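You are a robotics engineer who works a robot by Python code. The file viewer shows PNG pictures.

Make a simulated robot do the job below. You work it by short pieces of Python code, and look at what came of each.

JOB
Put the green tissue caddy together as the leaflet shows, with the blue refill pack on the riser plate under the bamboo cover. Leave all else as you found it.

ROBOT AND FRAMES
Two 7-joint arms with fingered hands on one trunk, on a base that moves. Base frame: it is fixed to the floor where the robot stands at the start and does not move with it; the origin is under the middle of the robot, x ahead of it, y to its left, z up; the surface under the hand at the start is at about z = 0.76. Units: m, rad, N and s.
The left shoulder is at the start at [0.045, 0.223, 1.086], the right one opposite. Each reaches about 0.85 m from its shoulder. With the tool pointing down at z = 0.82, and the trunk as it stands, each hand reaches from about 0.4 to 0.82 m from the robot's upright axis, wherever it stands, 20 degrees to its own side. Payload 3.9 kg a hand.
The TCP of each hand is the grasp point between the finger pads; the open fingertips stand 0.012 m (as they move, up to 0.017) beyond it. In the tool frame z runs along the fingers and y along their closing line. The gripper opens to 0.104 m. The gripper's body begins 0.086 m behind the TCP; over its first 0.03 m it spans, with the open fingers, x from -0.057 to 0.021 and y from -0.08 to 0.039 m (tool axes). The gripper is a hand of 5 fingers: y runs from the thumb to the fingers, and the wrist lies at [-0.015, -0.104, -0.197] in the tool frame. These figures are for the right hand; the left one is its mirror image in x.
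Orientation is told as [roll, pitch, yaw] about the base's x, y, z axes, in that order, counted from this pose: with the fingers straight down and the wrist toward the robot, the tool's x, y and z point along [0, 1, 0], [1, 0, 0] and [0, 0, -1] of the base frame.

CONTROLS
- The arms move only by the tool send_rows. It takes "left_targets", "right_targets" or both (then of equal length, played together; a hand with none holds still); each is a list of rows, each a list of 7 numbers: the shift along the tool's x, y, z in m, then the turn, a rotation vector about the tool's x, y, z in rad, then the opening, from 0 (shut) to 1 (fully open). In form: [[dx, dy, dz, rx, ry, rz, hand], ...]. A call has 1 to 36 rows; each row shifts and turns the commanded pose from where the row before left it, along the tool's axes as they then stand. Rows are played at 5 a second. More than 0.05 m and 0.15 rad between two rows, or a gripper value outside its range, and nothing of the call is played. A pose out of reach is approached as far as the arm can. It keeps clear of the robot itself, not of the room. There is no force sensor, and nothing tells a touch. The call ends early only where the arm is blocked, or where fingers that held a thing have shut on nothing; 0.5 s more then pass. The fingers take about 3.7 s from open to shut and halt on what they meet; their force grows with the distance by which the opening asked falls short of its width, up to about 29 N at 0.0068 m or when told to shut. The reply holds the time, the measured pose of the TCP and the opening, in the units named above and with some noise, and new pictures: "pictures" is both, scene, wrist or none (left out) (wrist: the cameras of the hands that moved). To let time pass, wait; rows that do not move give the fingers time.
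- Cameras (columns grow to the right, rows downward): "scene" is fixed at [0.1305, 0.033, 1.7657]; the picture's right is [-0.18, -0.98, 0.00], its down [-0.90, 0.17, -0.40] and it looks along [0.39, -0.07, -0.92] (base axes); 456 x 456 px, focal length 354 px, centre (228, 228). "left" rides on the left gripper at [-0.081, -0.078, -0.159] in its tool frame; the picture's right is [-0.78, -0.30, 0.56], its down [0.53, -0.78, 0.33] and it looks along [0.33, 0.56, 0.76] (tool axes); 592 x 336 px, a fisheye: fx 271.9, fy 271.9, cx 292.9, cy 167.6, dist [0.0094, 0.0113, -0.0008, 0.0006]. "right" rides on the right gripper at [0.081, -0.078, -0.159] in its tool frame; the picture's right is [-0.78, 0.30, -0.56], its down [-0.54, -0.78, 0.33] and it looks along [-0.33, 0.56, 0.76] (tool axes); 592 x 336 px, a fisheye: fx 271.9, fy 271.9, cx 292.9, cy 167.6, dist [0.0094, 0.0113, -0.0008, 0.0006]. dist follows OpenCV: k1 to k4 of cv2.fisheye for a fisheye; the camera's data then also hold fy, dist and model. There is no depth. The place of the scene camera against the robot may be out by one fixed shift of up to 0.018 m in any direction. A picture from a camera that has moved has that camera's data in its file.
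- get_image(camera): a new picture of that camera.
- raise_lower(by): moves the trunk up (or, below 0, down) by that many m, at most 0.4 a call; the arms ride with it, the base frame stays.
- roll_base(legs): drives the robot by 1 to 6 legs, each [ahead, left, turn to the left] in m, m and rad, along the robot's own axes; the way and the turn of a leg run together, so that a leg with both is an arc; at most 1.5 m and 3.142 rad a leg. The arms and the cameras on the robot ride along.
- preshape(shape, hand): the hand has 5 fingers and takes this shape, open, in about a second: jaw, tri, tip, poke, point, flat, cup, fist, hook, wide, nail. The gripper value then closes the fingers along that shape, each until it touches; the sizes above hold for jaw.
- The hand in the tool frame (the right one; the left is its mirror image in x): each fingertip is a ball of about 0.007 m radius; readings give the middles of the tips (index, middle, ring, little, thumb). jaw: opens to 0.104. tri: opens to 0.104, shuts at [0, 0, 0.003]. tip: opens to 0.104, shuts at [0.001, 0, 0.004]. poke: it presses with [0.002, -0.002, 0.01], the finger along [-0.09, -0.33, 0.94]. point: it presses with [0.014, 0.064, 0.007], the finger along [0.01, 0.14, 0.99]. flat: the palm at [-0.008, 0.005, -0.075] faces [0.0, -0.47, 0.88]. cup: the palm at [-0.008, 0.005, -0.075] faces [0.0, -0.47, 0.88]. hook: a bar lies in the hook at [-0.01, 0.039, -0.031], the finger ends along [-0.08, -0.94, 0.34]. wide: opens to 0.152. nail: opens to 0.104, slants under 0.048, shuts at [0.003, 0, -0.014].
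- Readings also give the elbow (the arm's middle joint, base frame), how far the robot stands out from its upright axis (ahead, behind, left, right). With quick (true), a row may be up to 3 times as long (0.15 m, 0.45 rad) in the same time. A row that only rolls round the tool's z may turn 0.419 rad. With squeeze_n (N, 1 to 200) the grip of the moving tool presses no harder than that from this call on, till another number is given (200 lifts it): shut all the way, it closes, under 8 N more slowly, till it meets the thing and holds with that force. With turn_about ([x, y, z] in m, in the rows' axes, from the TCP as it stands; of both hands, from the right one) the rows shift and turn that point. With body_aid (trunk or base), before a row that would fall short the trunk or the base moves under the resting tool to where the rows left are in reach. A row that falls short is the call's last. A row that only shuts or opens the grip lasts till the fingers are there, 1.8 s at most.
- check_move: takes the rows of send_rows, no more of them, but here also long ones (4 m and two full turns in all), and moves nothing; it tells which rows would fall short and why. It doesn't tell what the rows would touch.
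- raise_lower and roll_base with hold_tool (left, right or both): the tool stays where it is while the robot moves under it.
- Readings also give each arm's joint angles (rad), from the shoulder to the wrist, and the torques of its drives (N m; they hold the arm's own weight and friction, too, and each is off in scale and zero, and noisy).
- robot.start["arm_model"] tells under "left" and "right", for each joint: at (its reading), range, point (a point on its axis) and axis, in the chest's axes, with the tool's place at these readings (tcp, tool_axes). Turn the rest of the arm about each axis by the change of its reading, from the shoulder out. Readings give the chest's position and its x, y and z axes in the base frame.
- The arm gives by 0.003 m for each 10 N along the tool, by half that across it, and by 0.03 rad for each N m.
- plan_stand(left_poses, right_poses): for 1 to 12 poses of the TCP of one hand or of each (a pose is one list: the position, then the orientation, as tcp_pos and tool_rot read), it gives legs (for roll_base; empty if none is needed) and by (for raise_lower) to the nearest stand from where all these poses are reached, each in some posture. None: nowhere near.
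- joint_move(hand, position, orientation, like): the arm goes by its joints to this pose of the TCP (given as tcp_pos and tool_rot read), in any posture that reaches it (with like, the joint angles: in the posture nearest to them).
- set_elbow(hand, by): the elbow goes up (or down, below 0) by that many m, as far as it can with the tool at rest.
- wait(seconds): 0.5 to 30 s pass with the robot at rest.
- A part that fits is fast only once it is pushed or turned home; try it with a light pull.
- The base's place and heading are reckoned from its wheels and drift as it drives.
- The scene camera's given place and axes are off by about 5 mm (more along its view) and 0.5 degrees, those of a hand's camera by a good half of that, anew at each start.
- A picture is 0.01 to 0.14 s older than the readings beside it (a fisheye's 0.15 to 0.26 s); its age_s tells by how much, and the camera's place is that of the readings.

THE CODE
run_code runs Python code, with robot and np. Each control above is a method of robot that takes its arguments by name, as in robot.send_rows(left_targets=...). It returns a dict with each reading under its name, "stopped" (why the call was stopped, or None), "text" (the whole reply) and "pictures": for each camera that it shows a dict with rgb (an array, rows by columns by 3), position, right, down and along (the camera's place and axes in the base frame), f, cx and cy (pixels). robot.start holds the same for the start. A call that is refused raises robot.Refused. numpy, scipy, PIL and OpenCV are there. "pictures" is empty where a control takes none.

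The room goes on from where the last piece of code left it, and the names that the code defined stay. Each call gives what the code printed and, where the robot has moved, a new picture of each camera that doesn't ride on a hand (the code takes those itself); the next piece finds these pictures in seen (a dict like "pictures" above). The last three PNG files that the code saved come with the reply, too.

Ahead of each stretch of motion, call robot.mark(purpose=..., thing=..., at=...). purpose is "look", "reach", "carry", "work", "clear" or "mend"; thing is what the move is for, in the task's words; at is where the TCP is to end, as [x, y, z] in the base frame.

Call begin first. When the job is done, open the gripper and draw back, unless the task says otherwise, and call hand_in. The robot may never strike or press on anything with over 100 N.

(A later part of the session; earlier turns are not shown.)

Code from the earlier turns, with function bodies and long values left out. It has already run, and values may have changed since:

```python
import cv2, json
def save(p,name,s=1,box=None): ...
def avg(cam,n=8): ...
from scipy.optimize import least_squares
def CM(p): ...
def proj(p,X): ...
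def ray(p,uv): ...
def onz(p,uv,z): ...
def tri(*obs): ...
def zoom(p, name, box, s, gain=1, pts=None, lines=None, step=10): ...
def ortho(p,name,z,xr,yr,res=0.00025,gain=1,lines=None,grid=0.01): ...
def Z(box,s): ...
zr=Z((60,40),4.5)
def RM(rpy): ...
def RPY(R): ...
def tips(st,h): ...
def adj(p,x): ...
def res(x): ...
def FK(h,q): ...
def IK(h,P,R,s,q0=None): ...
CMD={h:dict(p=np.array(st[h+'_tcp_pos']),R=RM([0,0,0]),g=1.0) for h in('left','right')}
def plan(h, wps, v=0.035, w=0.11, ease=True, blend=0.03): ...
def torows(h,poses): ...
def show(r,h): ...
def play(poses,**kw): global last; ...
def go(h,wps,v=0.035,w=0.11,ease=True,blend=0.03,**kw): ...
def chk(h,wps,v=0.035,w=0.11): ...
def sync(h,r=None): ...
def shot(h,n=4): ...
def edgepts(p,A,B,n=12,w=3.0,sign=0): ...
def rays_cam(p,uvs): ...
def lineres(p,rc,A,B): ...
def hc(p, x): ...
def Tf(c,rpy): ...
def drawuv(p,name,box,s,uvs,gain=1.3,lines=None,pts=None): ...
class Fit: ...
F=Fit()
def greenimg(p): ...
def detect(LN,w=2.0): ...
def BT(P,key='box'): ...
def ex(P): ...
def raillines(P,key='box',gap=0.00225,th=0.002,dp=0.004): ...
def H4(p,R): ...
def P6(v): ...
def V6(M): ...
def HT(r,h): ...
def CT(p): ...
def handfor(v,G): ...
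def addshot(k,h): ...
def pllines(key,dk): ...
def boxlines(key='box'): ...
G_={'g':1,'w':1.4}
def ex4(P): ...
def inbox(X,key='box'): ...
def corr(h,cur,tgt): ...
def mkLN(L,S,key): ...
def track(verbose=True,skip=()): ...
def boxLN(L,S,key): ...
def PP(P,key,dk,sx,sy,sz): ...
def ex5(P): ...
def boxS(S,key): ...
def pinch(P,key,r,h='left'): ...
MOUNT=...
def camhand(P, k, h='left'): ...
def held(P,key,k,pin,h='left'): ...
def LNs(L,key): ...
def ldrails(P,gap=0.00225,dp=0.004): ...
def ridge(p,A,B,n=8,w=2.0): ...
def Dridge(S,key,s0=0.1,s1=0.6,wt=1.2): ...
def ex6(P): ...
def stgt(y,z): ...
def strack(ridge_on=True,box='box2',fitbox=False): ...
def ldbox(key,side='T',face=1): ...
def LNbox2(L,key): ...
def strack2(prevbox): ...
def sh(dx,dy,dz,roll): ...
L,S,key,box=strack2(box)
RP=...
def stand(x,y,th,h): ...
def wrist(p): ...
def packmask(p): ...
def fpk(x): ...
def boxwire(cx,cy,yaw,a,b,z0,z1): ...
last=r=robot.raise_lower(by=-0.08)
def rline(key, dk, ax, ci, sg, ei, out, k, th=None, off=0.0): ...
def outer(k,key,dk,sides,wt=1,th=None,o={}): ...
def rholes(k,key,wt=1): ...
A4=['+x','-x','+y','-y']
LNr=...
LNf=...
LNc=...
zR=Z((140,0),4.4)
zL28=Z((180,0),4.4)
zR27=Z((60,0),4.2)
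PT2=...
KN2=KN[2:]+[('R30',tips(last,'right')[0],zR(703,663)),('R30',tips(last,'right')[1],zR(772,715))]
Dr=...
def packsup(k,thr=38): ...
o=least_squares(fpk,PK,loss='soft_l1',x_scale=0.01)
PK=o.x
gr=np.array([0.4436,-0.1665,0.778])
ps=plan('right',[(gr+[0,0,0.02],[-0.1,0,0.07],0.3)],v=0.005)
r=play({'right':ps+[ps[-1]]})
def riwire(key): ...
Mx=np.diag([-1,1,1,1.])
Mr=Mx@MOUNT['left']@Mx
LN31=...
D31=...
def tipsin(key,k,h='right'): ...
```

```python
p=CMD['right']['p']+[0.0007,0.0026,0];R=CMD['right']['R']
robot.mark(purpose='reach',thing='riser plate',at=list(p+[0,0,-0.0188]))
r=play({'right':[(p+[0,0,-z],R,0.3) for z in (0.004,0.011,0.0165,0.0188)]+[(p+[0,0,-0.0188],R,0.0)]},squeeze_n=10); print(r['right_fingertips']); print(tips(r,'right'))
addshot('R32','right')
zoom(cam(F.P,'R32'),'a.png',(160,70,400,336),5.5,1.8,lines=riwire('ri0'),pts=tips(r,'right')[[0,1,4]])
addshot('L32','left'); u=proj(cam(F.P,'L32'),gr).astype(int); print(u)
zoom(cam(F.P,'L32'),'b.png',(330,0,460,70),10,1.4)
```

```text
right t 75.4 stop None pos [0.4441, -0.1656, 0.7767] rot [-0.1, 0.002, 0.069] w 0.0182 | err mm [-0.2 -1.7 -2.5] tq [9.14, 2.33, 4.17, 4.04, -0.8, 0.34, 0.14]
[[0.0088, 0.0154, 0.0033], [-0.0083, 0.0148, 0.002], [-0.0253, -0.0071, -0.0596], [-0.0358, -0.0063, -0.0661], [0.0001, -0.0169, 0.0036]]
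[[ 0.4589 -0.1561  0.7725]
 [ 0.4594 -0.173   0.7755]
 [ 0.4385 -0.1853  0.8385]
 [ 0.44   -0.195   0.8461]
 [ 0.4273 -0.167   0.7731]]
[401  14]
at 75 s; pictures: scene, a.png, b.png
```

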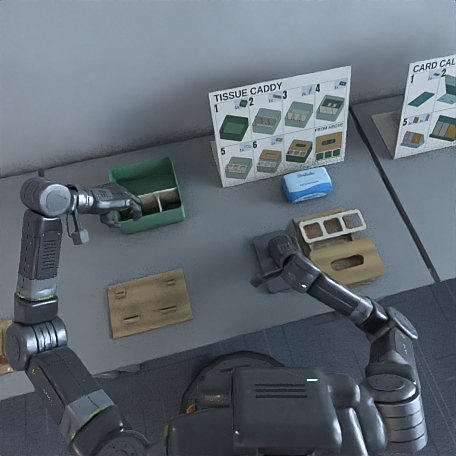

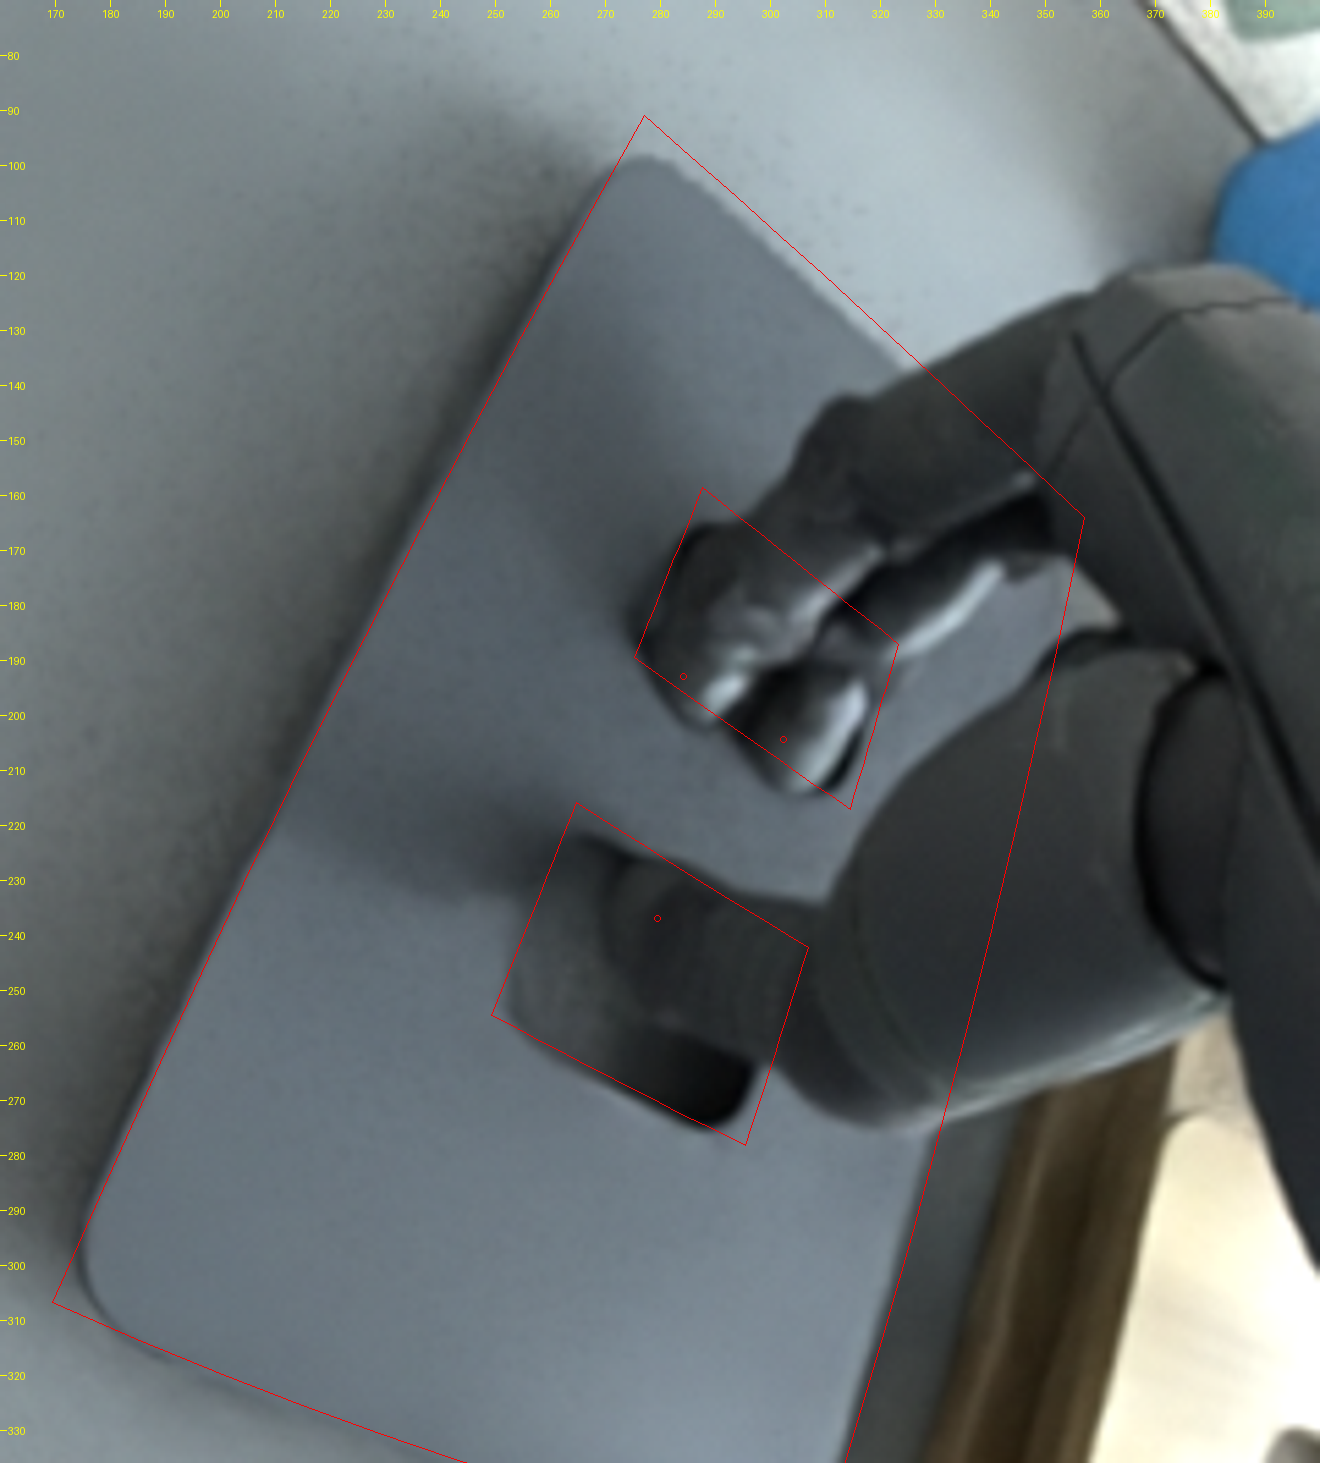

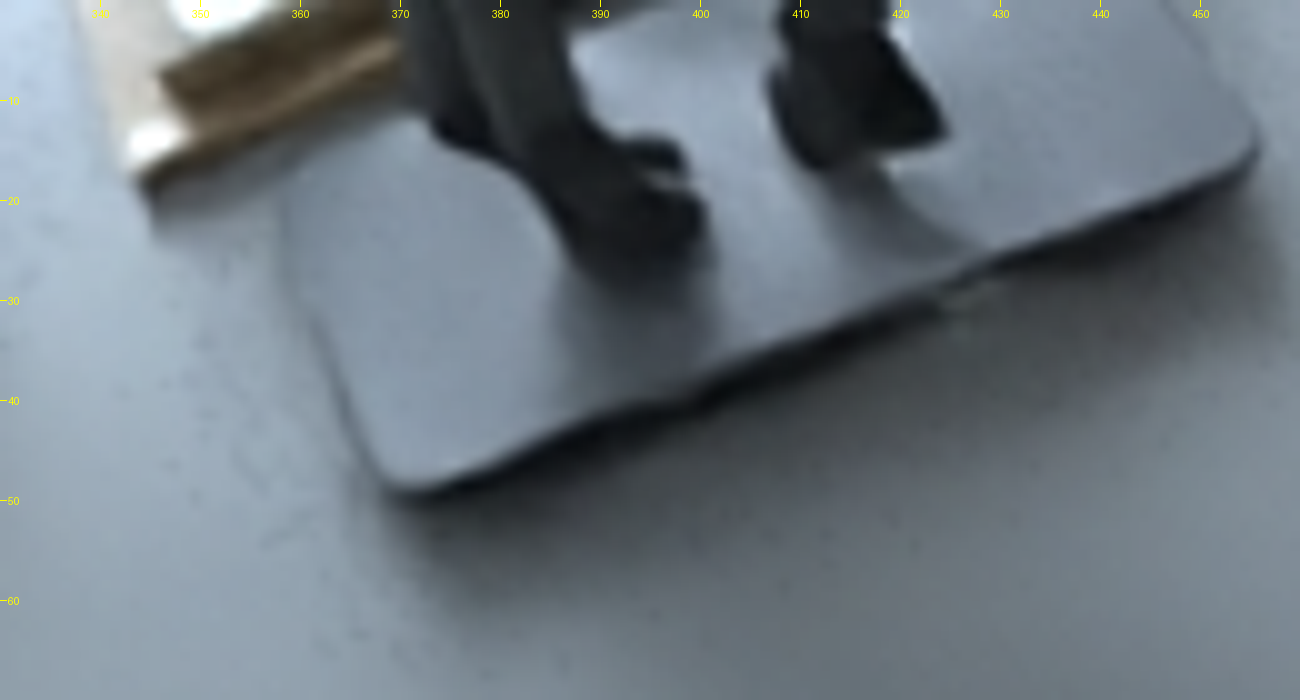

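```python
p=CMD['right']['p']
wps=[(p+[0,0,0.06],None,None),([0.575,-0.095,0.905],[-0.1,0,1.36],None)]
t=chk('right',wps,v=0.025)
if t.startswith('every'):
    robot.mark(purpose='carry',thing='riser plate',at=[0.747,0.184,0.782])
    ps=plan('right',wps,v=0.018,w=0.1,blend=0.015); r=play({'right':ps}); print(r['right_fingertips'],r['right_joint angles'])
    addshot('R33','right'); addshot('L33','left'); addshot('S33','scene')
    zoom(cam(F.P,'R33'),'a.png',(120,20,440,336),4.4,1.4)
    zoom(cam(F.P,'L33'),'b.png',(150,0,450,200),5,1.4)
```

```text
every row is in reach
right fingertips at the last pose, as now bent (base frame): [[0.57, -0.08, 0.898], [0.588, -0.084, 0.901], [0.593, -0.107, 0.965], [0.603, -0.109, 0.972], [0.573, -0.112, 0.9]]
right t 79.4 stop None pos [0.5764, -0.096, 0.9025] rot [-0.096, 0.001, 1.36] w 0.0167 | err mm [ 1.4 -1.  -2.5] tq [16.59, 0.74, 4.59, 3.75, 0.61, 0.55, 0.17]
[[0.0088, 0.0154, 0.0033], [-0.0082, 0.015, 0.004], [-0.0251, -0.0048, -0.0659], [-0.0365, -0.0065, -0.0707], [0.0006, -0.0171, 0.0026]] [1.178, 0.363, -0.588, 1.426, 1.227, -1.604, -0.686]
at 79 s; pictures: scene, a.png, b.png
```

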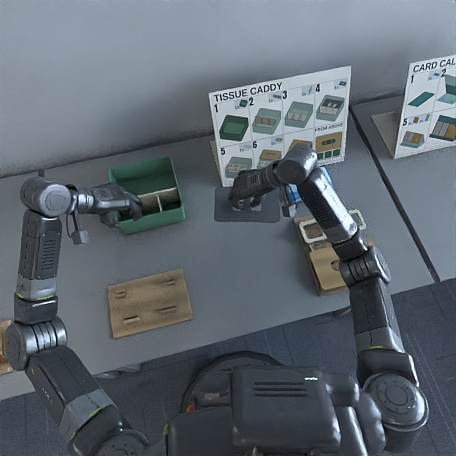

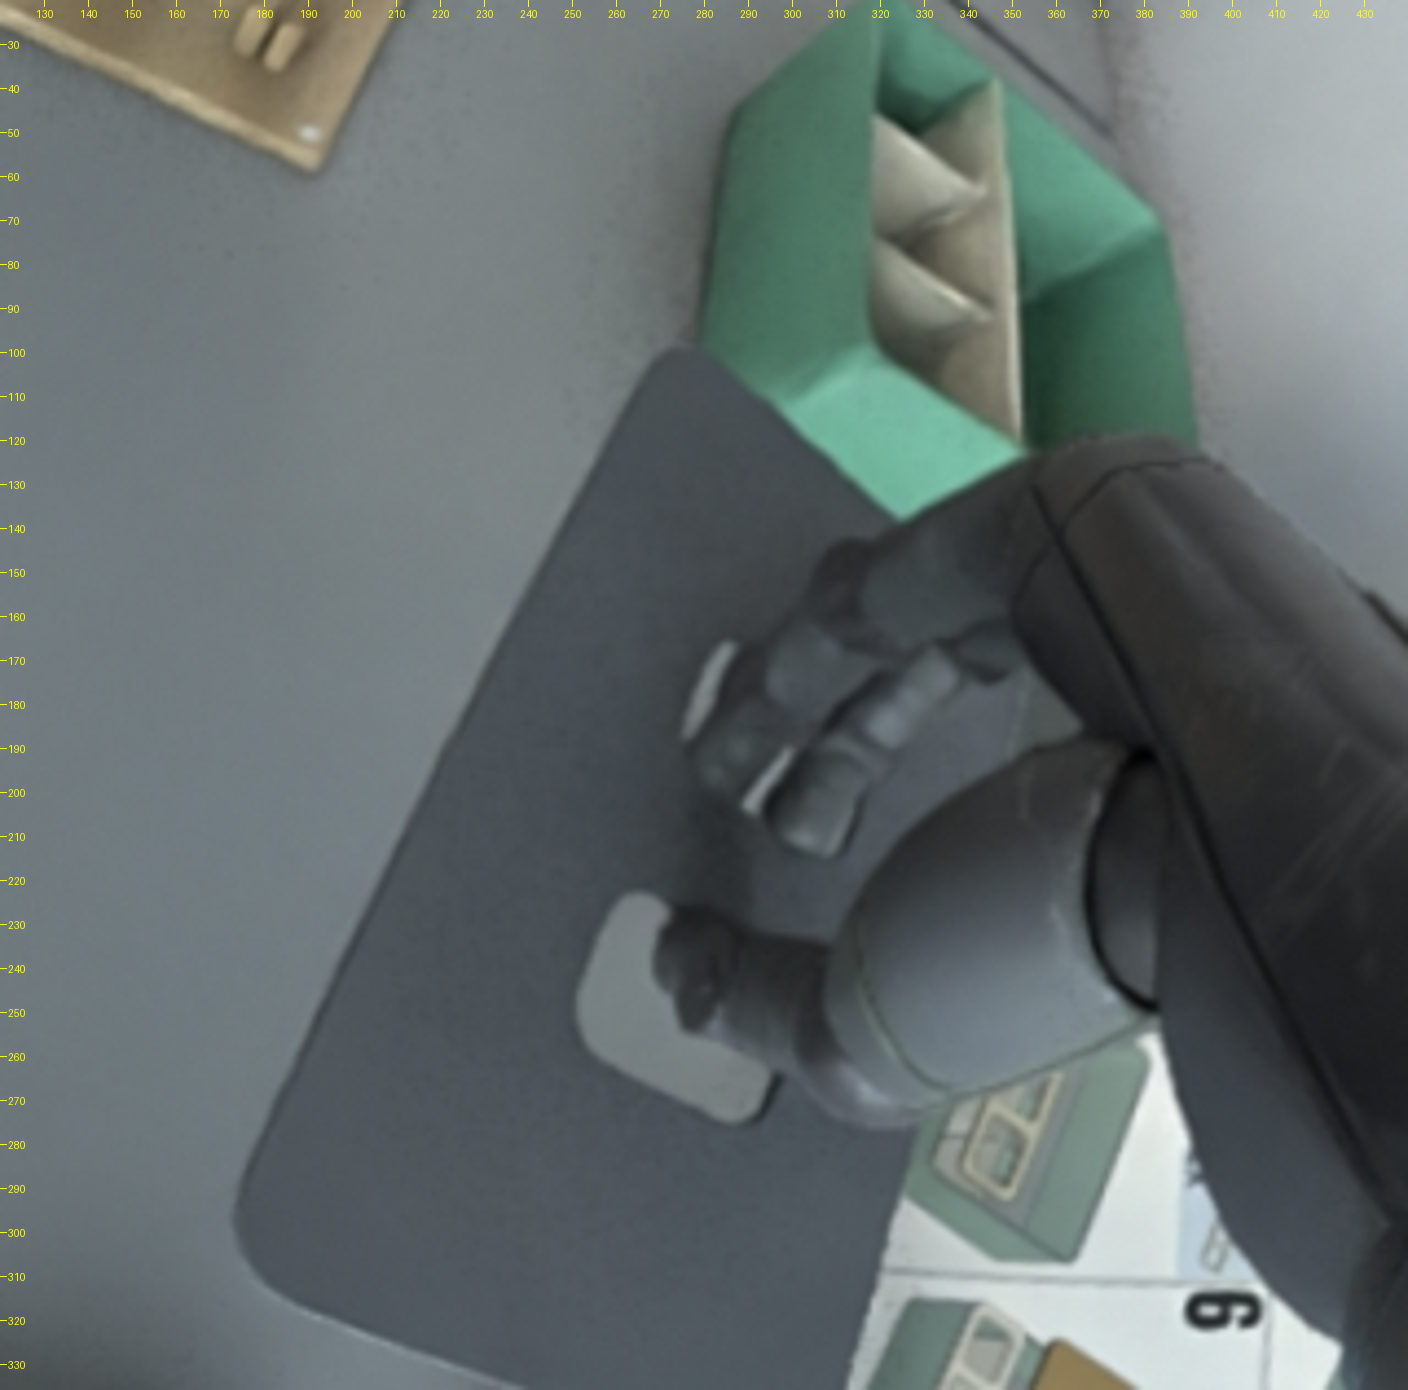

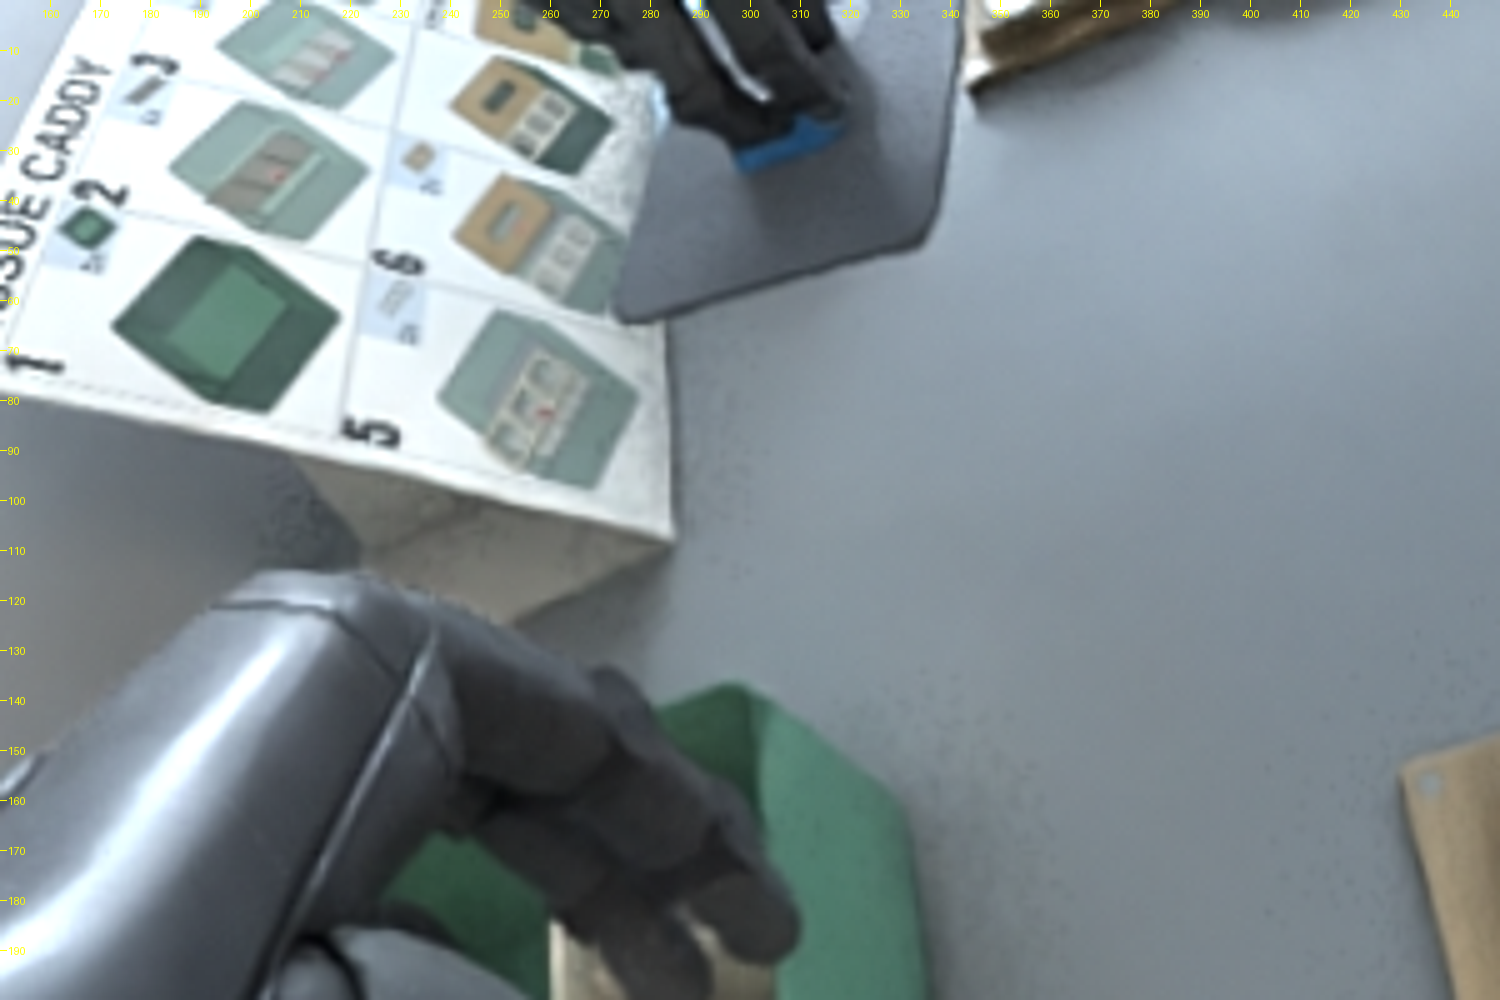

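```python
F.sig['nR32']=np.array([.0009]*3+[.002]*3)
F.add('ri33',V6(camhand(F.P,'R33','right')@np.linalg.inv(camhand(F.P,'R32','right'))@P6(F.P['ri0'])),[.003,.003,.003,.05,.05,.05])
def LNri(k,key): return outer(k,key,'rd',[('+x',.5,.88),('-x',.55,.88),'+y',('-y',.08,.25)])+[l for i,l in enumerate(rholes(k,key)) if i in (5,6)]
for w in (5,2):
    Dd=detect(LNri('R33','ri33')+outer('L33','ri33','rd',['+x',('+y',.6,.9),('-y',.6,.9)]),w); F.solve(mkres(Dd),['ri33','nR33','nL33'])
report(Dd); print(F.P['ri33'],F.P['nR33'],F.P['nL33'])
GRI=np.linalg.inv(camhand(F.P,'R33','right'))@P6(F.P['ri33'])
th=0.28; S_=stand(0.11,0.1,th,0)
for k,p in RP.items():
    q,e,el=IK('right',np.array(p[:3]),RM(p[3:]),S_,last['right_joint angles']); print(k,q.round(2),round(e,4),el.round(2))
print(IK('right',np.array([0.6635,-0.318,0.79]),RM([0,0,1.62]),S_,last['right_joint angles']))
A=np.array([[np.sin(th),-(1-np.cos(th))],[1-np.cos(th),np.sin(th)]])/th; leg=np.linalg.solve(A,[0.112,0.101]); print(leg)
robot.mark(purpose='carry',thing='riser plate',at=[0.69,0.168,0.903])
last=r=robot.roll_base(legs=[[float(leg[0]),float(leg[1]),th]]); print(r['text']); sync('left'); sync('right')
addshot('R34','right'); addshot('L34','left'); addshot('S34','scene')
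zoom(cam(F.P,'R34'),'a.png',(120,20,440,336),4.4,1.4,lines=boxlines(box))
zoom(cam(F.P,'L34'),'b.png',(170,0,470,200),5,1.4,lines=boxlines(box))
```

```text
0:R33 n10 0.27/0.25; 1:R33 n8 -0.24/0.06; 2:R33 n10 0.08/0.33; 3:R33 n9 -0.04/0.16; 4:R33 n4 -0.15/0.10; 5:R33 n3 0.64/0.09; 6:L33 n10 0.43/0.16; 7:L33 n10 -0.65/0.35; 8:L33 n10 0.09/0.17; 
[ 0.5756 -0.098   0.9008 -0.006   0.0135  1.3672] [-0.0005 -0.0003  0.0004  0.0003 -0.0007 -0.0001] [-0.0006 -0.0004 -0.0001  0.001  -0.0012 -0.0008]
rp [ 0.96  1.86 -1.54  2.46  0.53 -0.74  1.29] 0.0596 [ 0.25 -0.42  1.13]
rq [ 1.12  0.26 -0.65  1.02  1.16 -1.34 -1.02] 0.0 [ 0.5  -0.09  0.92]
rq2 [ 1.28  0.27 -0.62  1.1   1.19 -1.52 -0.88] 0.0 [ 0.53 -0.09  0.97]
pp [ 0.29  0.54  0.7   1.82  0.58 -1.65 -0.26] 0.0 [ 0.33 -0.26  0.82]
pq [ 1.01  0.13 -0.64  1.41  0.15 -1.61  0.77] 0.0001 [ 0.48 -0.06  0.89]
pq2 [ 1.2   0.13 -0.63  1.43  0.25 -1.79  0.75] 0.0 [ 0.51 -0.05  0.95]
fp [ 0.07  0.32  1.17  2.1   0.71 -1.84 -0.54] 0.0 [ 0.24 -0.22  0.78]
fq [ 0.89  0.11 -0.63  1.81  0.07 -1.93  0.8 ] 0.0001 [ 0.45 -0.06  0.86]
cp [-0.05  0.22  1.44  2.23  0.88 -1.96 -0.65] 0.0 [ 0.19 -0.2   0.77]
cp2 [-0.19  0.37  1.45  2.28  1.06 -1.96 -0.42] 0.0 [ 0.17 -0.26  0.8 ]
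(array([ 0.6526,  1.0668, -0.0859,  0.9868,  1.5817, -1.8232, -1.6795]), np.float64(3.9200692192104976e-05), array([ 0.391, -0.349,  0.958]))
[0.1254 0.0847]
t: 81.5
left_tcp_pos: [0.589, 0.4672, 0.962]
left_tool_rot: [-0.003, -0.001, -0.918]
left_gripper_width: 0.0311
left_shape: tri
left_fingertips: [[-0.0084, 0.0222, 0.0037], [0.0087, 0.0211, 0.004], [0.0252, -0.0069, -0.0557], [0.0363, -0.0083, -0.0617], [-0.0001, -0.0232, 0.0027]]
left_joint angles: [1.29, 0.66, -0.597, 1.421, 1.494, -1.667, -0.606]
left_joint torques: [10.94, 3.81, 7.04, 1.67, 0.35, 0.64, -0.01]
left_elbow: [0.2811, 0.5791, 0.9956]
right_tcp_pos: [0.6919, 0.1694, 0.9031]
right_tool_rot: [-0.097, -0.001, 1.641]
right_gripper_width: 0.017
right_shape: tri
right_fingertips: [[0.0092, 0.0137, 0.0045], [-0.0082, 0.015, 0.004], [-0.0251, -0.0048, -0.0659], [-0.0365, -0.0065, -0.0707], [0.0001, -0.017, 0.0029]]
right_joint angles: [1.176, 0.363, -0.588, 1.428, 1.225, -1.604, -0.682]
right_joint torques: [16.71, 0.92, 4.37, 3.55, 0.73, 0.52, 0.13]
right_elbow: [0.5164, -0.1252, 0.9467]
trunk travel left (down, up): [-0.206, 0.185]
robot x, y, heading: [0.1122, 0.0988, 0.281]
stands out: [0.633, 0.412, 0.493, 0.406]
chest position: [0.1203, 0.1031, 1.0895]
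chest axes: [[0.9526, 0.2774, -0.1252], [-0.2796, 0.9601, -0.0003], [0.1201, 0.0353, 0.9921]]
at 81 s; pictures: scene, a.png, b.png
```

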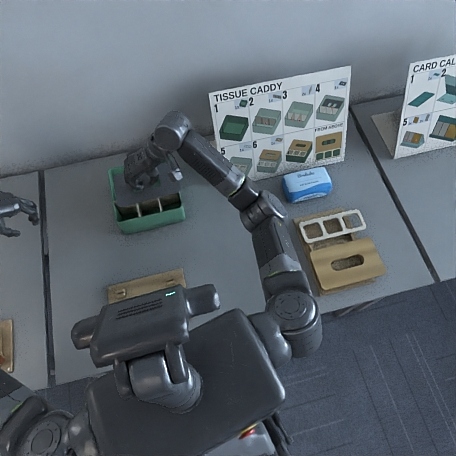

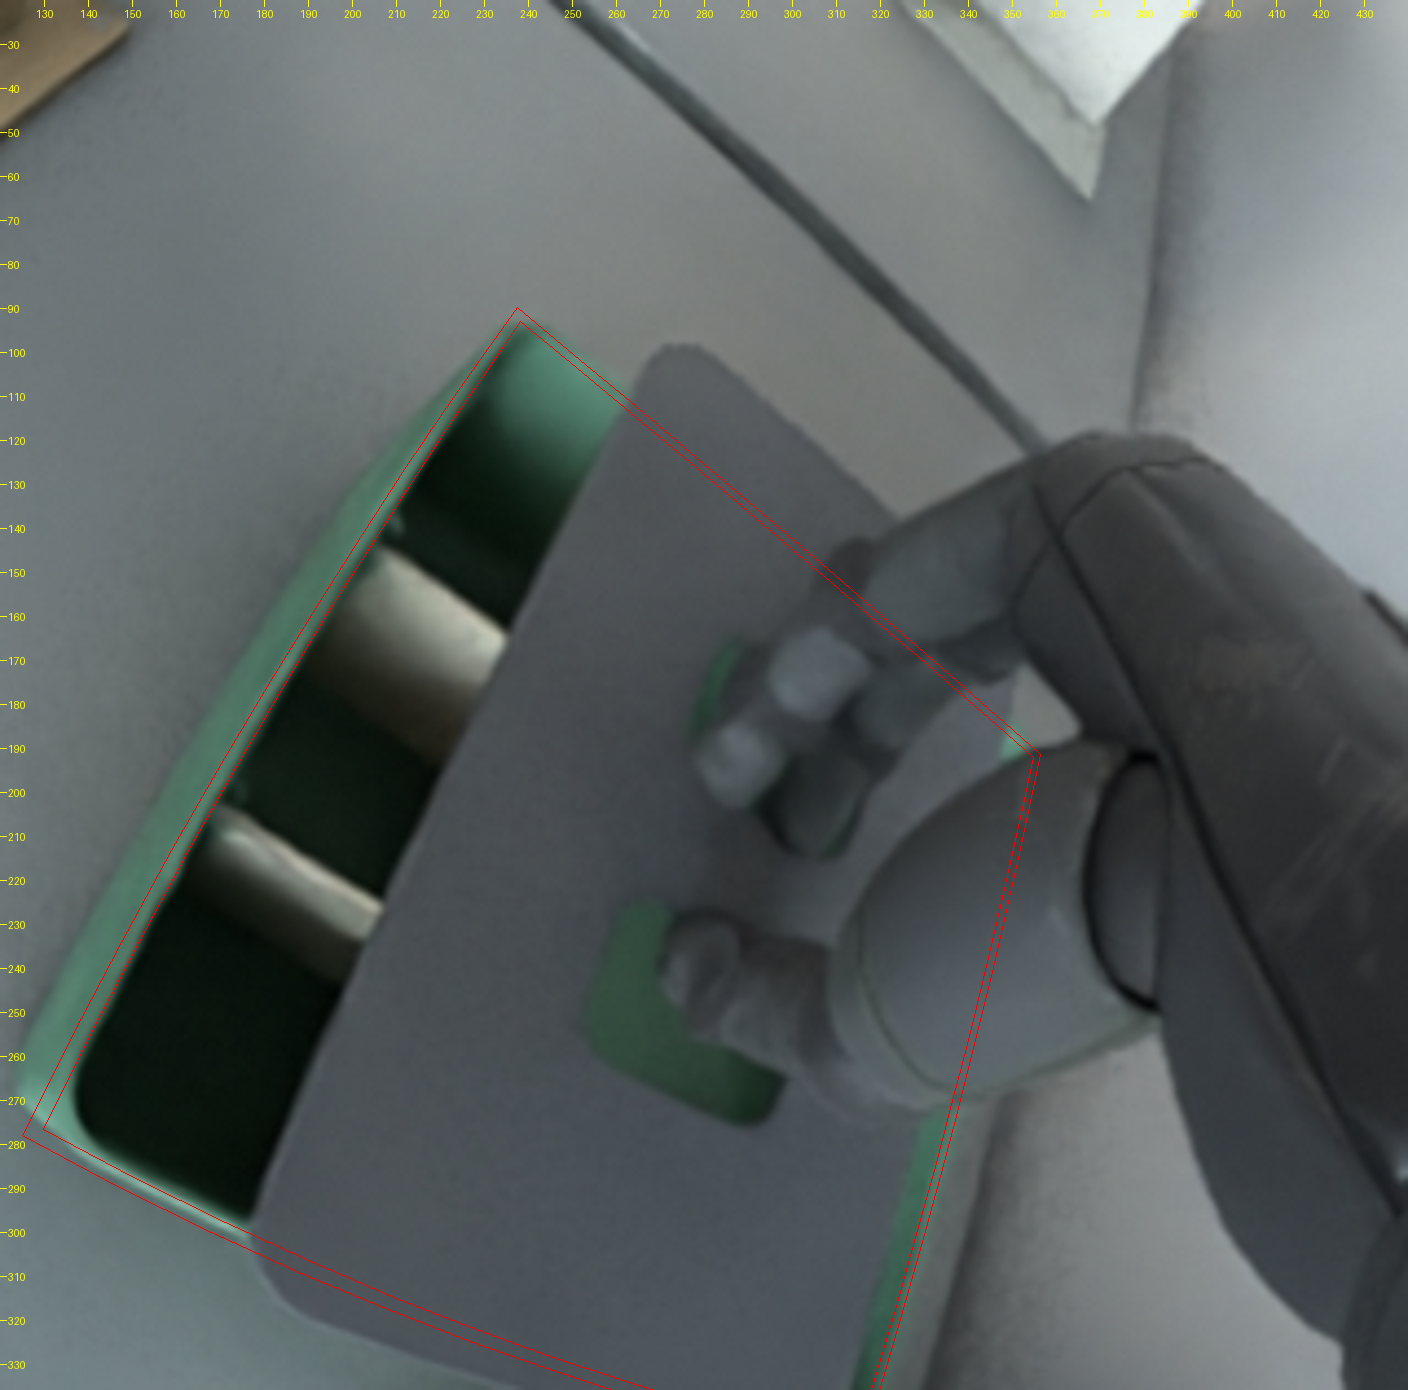

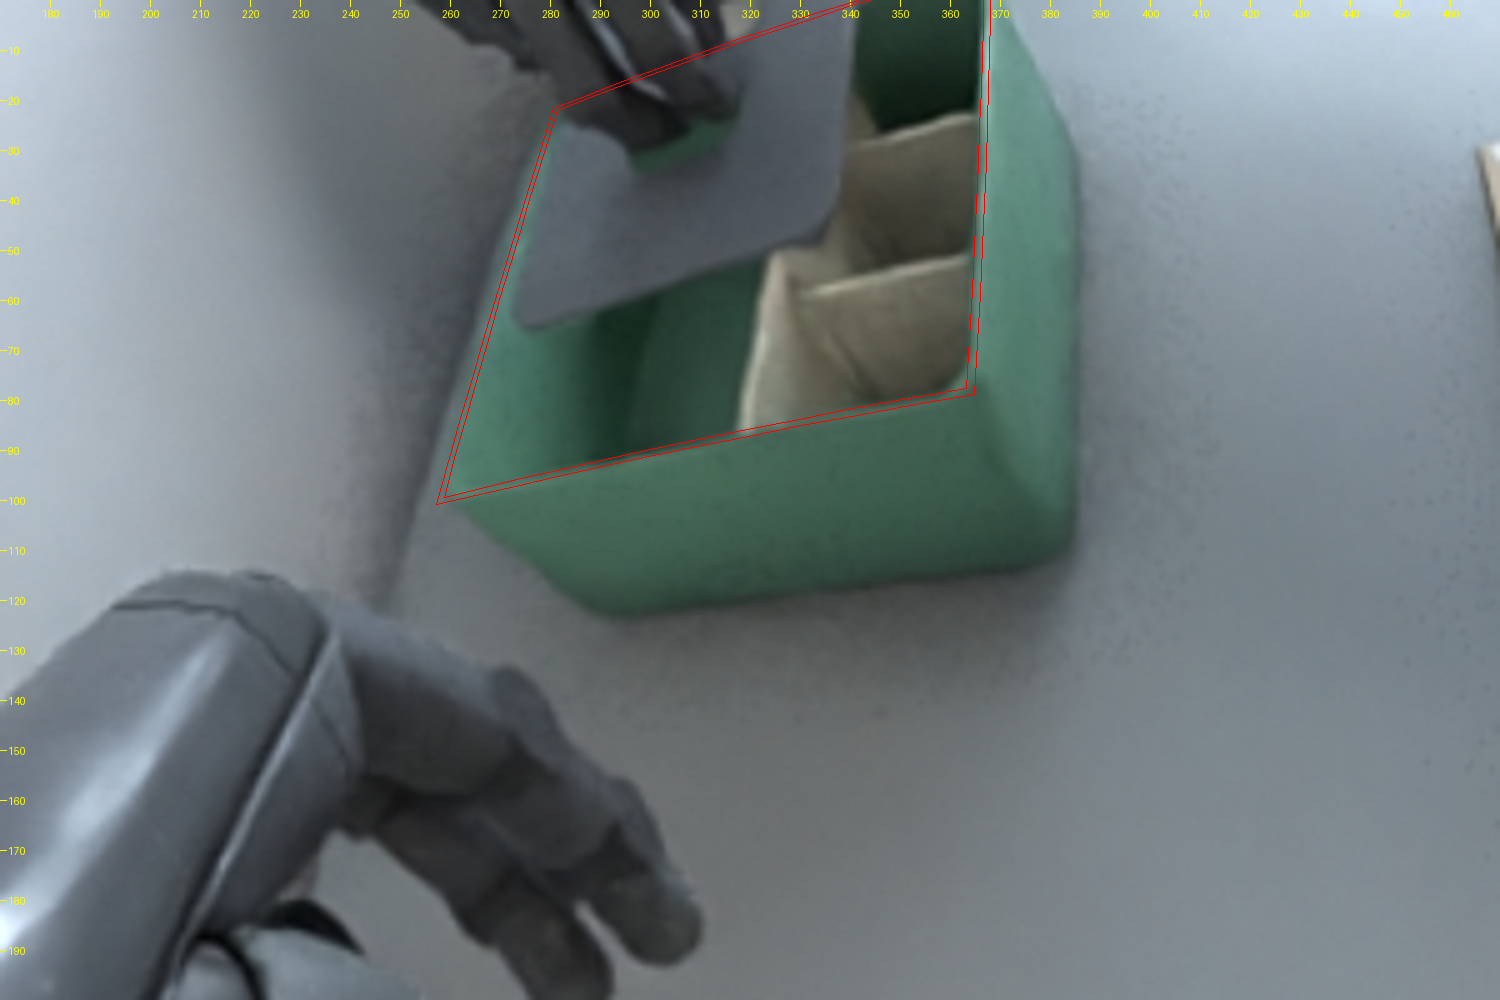

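```python
zoom(cam(F.P,'R34'),'c.png',(150,120,240,230),11,2.0)
F.add('bN',F.P[box],[.005,.005,.02])
F.add('ri34',V6(camhand(F.P,'R34','right')@GRI),[.003,.003,.003,.05,.05,.05])
def LNL(k,key): return [(k,boxline('B','t',0,key),.4,.9,1,G_),(k,boxline('F','t',1,key),.3,.85,1),(k,boxline('L','t',1,key),.1,.36,1),(k,boxline('L','b',0,key),.12,.88,.3,G_),(k,boxline('F','b',0,key),.12,.88,.3,G_)]
def LNRb(k,key): return [(k,boxline('F','t',1,key),.08,.28,1),(k,boxline('F','t',1,key),.4,.55,1,{'n':4}),(k,boxline('F','t',1,key),.74,.88,1,{'n':5}),(k,boxline('R','t',1,key),.08,.2,1),(k,boxline('L','t',0,key),.08,.18,.5,G_)]
for w in (4,2):
    Dd=detect(LNri('R34','ri34')+outer('L34','ri34','rd',['+x',('+y',.6,.9),('-y',.6,.9)])+LNL('L34','bN')+LNRb('R34','bN'),w); F.solve(mkres(Dd),['ri34','nR34','nL34','bN'])
report(Dd); print(F.P['ri34'],F.P['nR34'],F.P['nL34'],F.P['bN'],F.P[box]); DRIFT=F.P['bN']-F.P[box]
GRI=np.linalg.inv(camhand(F.P,'R34','right'))@P6(F.P['ri34'])
T=BT(F.P,'bN'); by=F.P['bN'][2]
tp,tR=handfor(np.r_[T(0.0354,0,0.875),0,0,by+np.pi/2],GRI); print(tp,RPY(tR))
robot.mark(purpose='carry',thing='riser plate',at=list(tp+[0,0,-0.095]))
ps=plan('right',[(tp+[-0.01,0,0.012],tR,None),(tp,None,None)],v=0.015,blend=0.008); r=play({'right':ps+[ps[-1]]}); print(r['right_fingertips'])
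def shot3(i):
    addshot('R%d'%i,'right'); addshot('L%d'%i,'left'); addshot('S%d'%i,'scene'); F.sig['nR%d'%i]=np.array([.001]*3+[.002]*3); F.sig['nL%d'%i]=np.array([.001]*3+[.002]*3); return 'R%d'%i,'L%d'%i,'S%d'%i
Rk,Lk,Sk=shot3(35)
F.add('ri35',V6(camhand(F.P,Rk,'right')@GRI),[.003,.003,.003,.05,.05,.05])
for w in (4,2):
    Dd=detect(LNri(Rk,'ri35')+outer(Lk,'ri35','rd',['+x',('+y',.6,.9),('-y',.6,.9)])+LNL(Lk,'bN')+LNRb(Rk,'bN'),w); F.solve(mkres(Dd),['ri35','n'+Rk,'n'+Lk])
report(Dd); print(F.P['ri35'],F.P['n'+Rk],F.P['n'+Lk],inbox(F.P['ri35'][:3],'bN'),F.P['ri35'][5]-by-np.pi/2)
zoom(cam(F.P,Rk),'a.png',(100,20,420,336),4.4,1.5,lines=boxlines('bN')+riwire('ri35'))
zoom(cam(F.P,Lk),'b.png',(220,0,400,130),8,1.4)
```

```text
0:R34 n10 -0.11/0.16; 1:R34 n7 0.05/0.13; 2:R34 n10 0.02/0.23; 3:R34 n9 -0.07/0.43; 4:R34 n4 0.19/0.03; 5:R34 n3 0.09/0.19; 6:L34 n10 -0.26/0.57; 7:L34 n10 -0.01/0.19; 8:L34 n4 -0.10/0.12; 9:L34 n10 0.29/0.19; 10:L34 n10 -0.21/0.18; 11:L34 n10 -0.33/0.55; 12:L34 n10 0.96/0.17; 13:L34 n10 0.82/0.18; 14:R34 n10 0.03/0.26; 15:R34 n4 -0.19/0.09; 16:R34 n5 0.08/0.24; 17:R34 n10 0.13/0.16; 18:R34 n10 -0.53/0.33; 
[0.6942 0.1689 0.9009 0.0135 0.0025 1.6678] [-0. -0.  0. -0.  0.  0.] [ 0.      0.      0.0001 -0.0003  0.0003 -0.    ] [0.712  0.1825 0.0758] [0.7121 0.1815 0.0705]
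[0.7461 0.1869 0.8749] [-0.1129 -0.0016  1.6203]
right t 83.3 stop None pos [0.7466, 0.1864, 0.8748] rot [-0.115, 0.002, 1.617] w 0.0166 | err mm [ 0.5 -0.5 -0.1] tq [18.81, 0.13, 4.13, 4.0, 0.81, 0.44, 0.11]
[[0.0094, 0.0151, 0.0035], [-0.0082, 0.015, 0.004], [-0.0251, -0.0048, -0.0659], [-0.0365, -0.0065, -0.0707], [0.001, -0.0169, 0.0028]]
0:R35 n10 0.07/0.13; 1:R35 n7 0.21/0.13; 2:R35 n10 0.04/0.17; 3:R35 n8 0.36/0.13; 4:R35 n4 -0.52/0.07; 5:R35 n3 -0.79/0.08; 6:L35 n10 -0.03/0.46; 7:L35 n10 0.19/0.34; 8:L35 n10 -0.51/0.27; 9:L35 n1 0.13/0.00; 10:L35 n10 0.10/0.19; 11:L35 n10 -0.08/0.55; 12:L35 n10 0.95/0.21; 13:L35 n10 1.16/0.25; 14:R35 n10 0.05/0.19; 15:R35 n4 -0.19/0.23; 16:R35 n5 0.08/0.31; 17:R35 n10 0.10/0.08; 18:R35 n10 -0.74/0.14; 
[ 0.7458  0.1854  0.8757 -0.0225  0.0346  1.6012] [-0.0021  0.0003  0.0014 -0.0005 -0.0017  0.0003] [-0.0001 -0.0001 -0.0008  0.0007 -0.0005 -0.    ] [0.0339 0.0003 0.8757] -0.045382245538267973
at 83 s; pictures: scene, c.png, a.png, b.png
```

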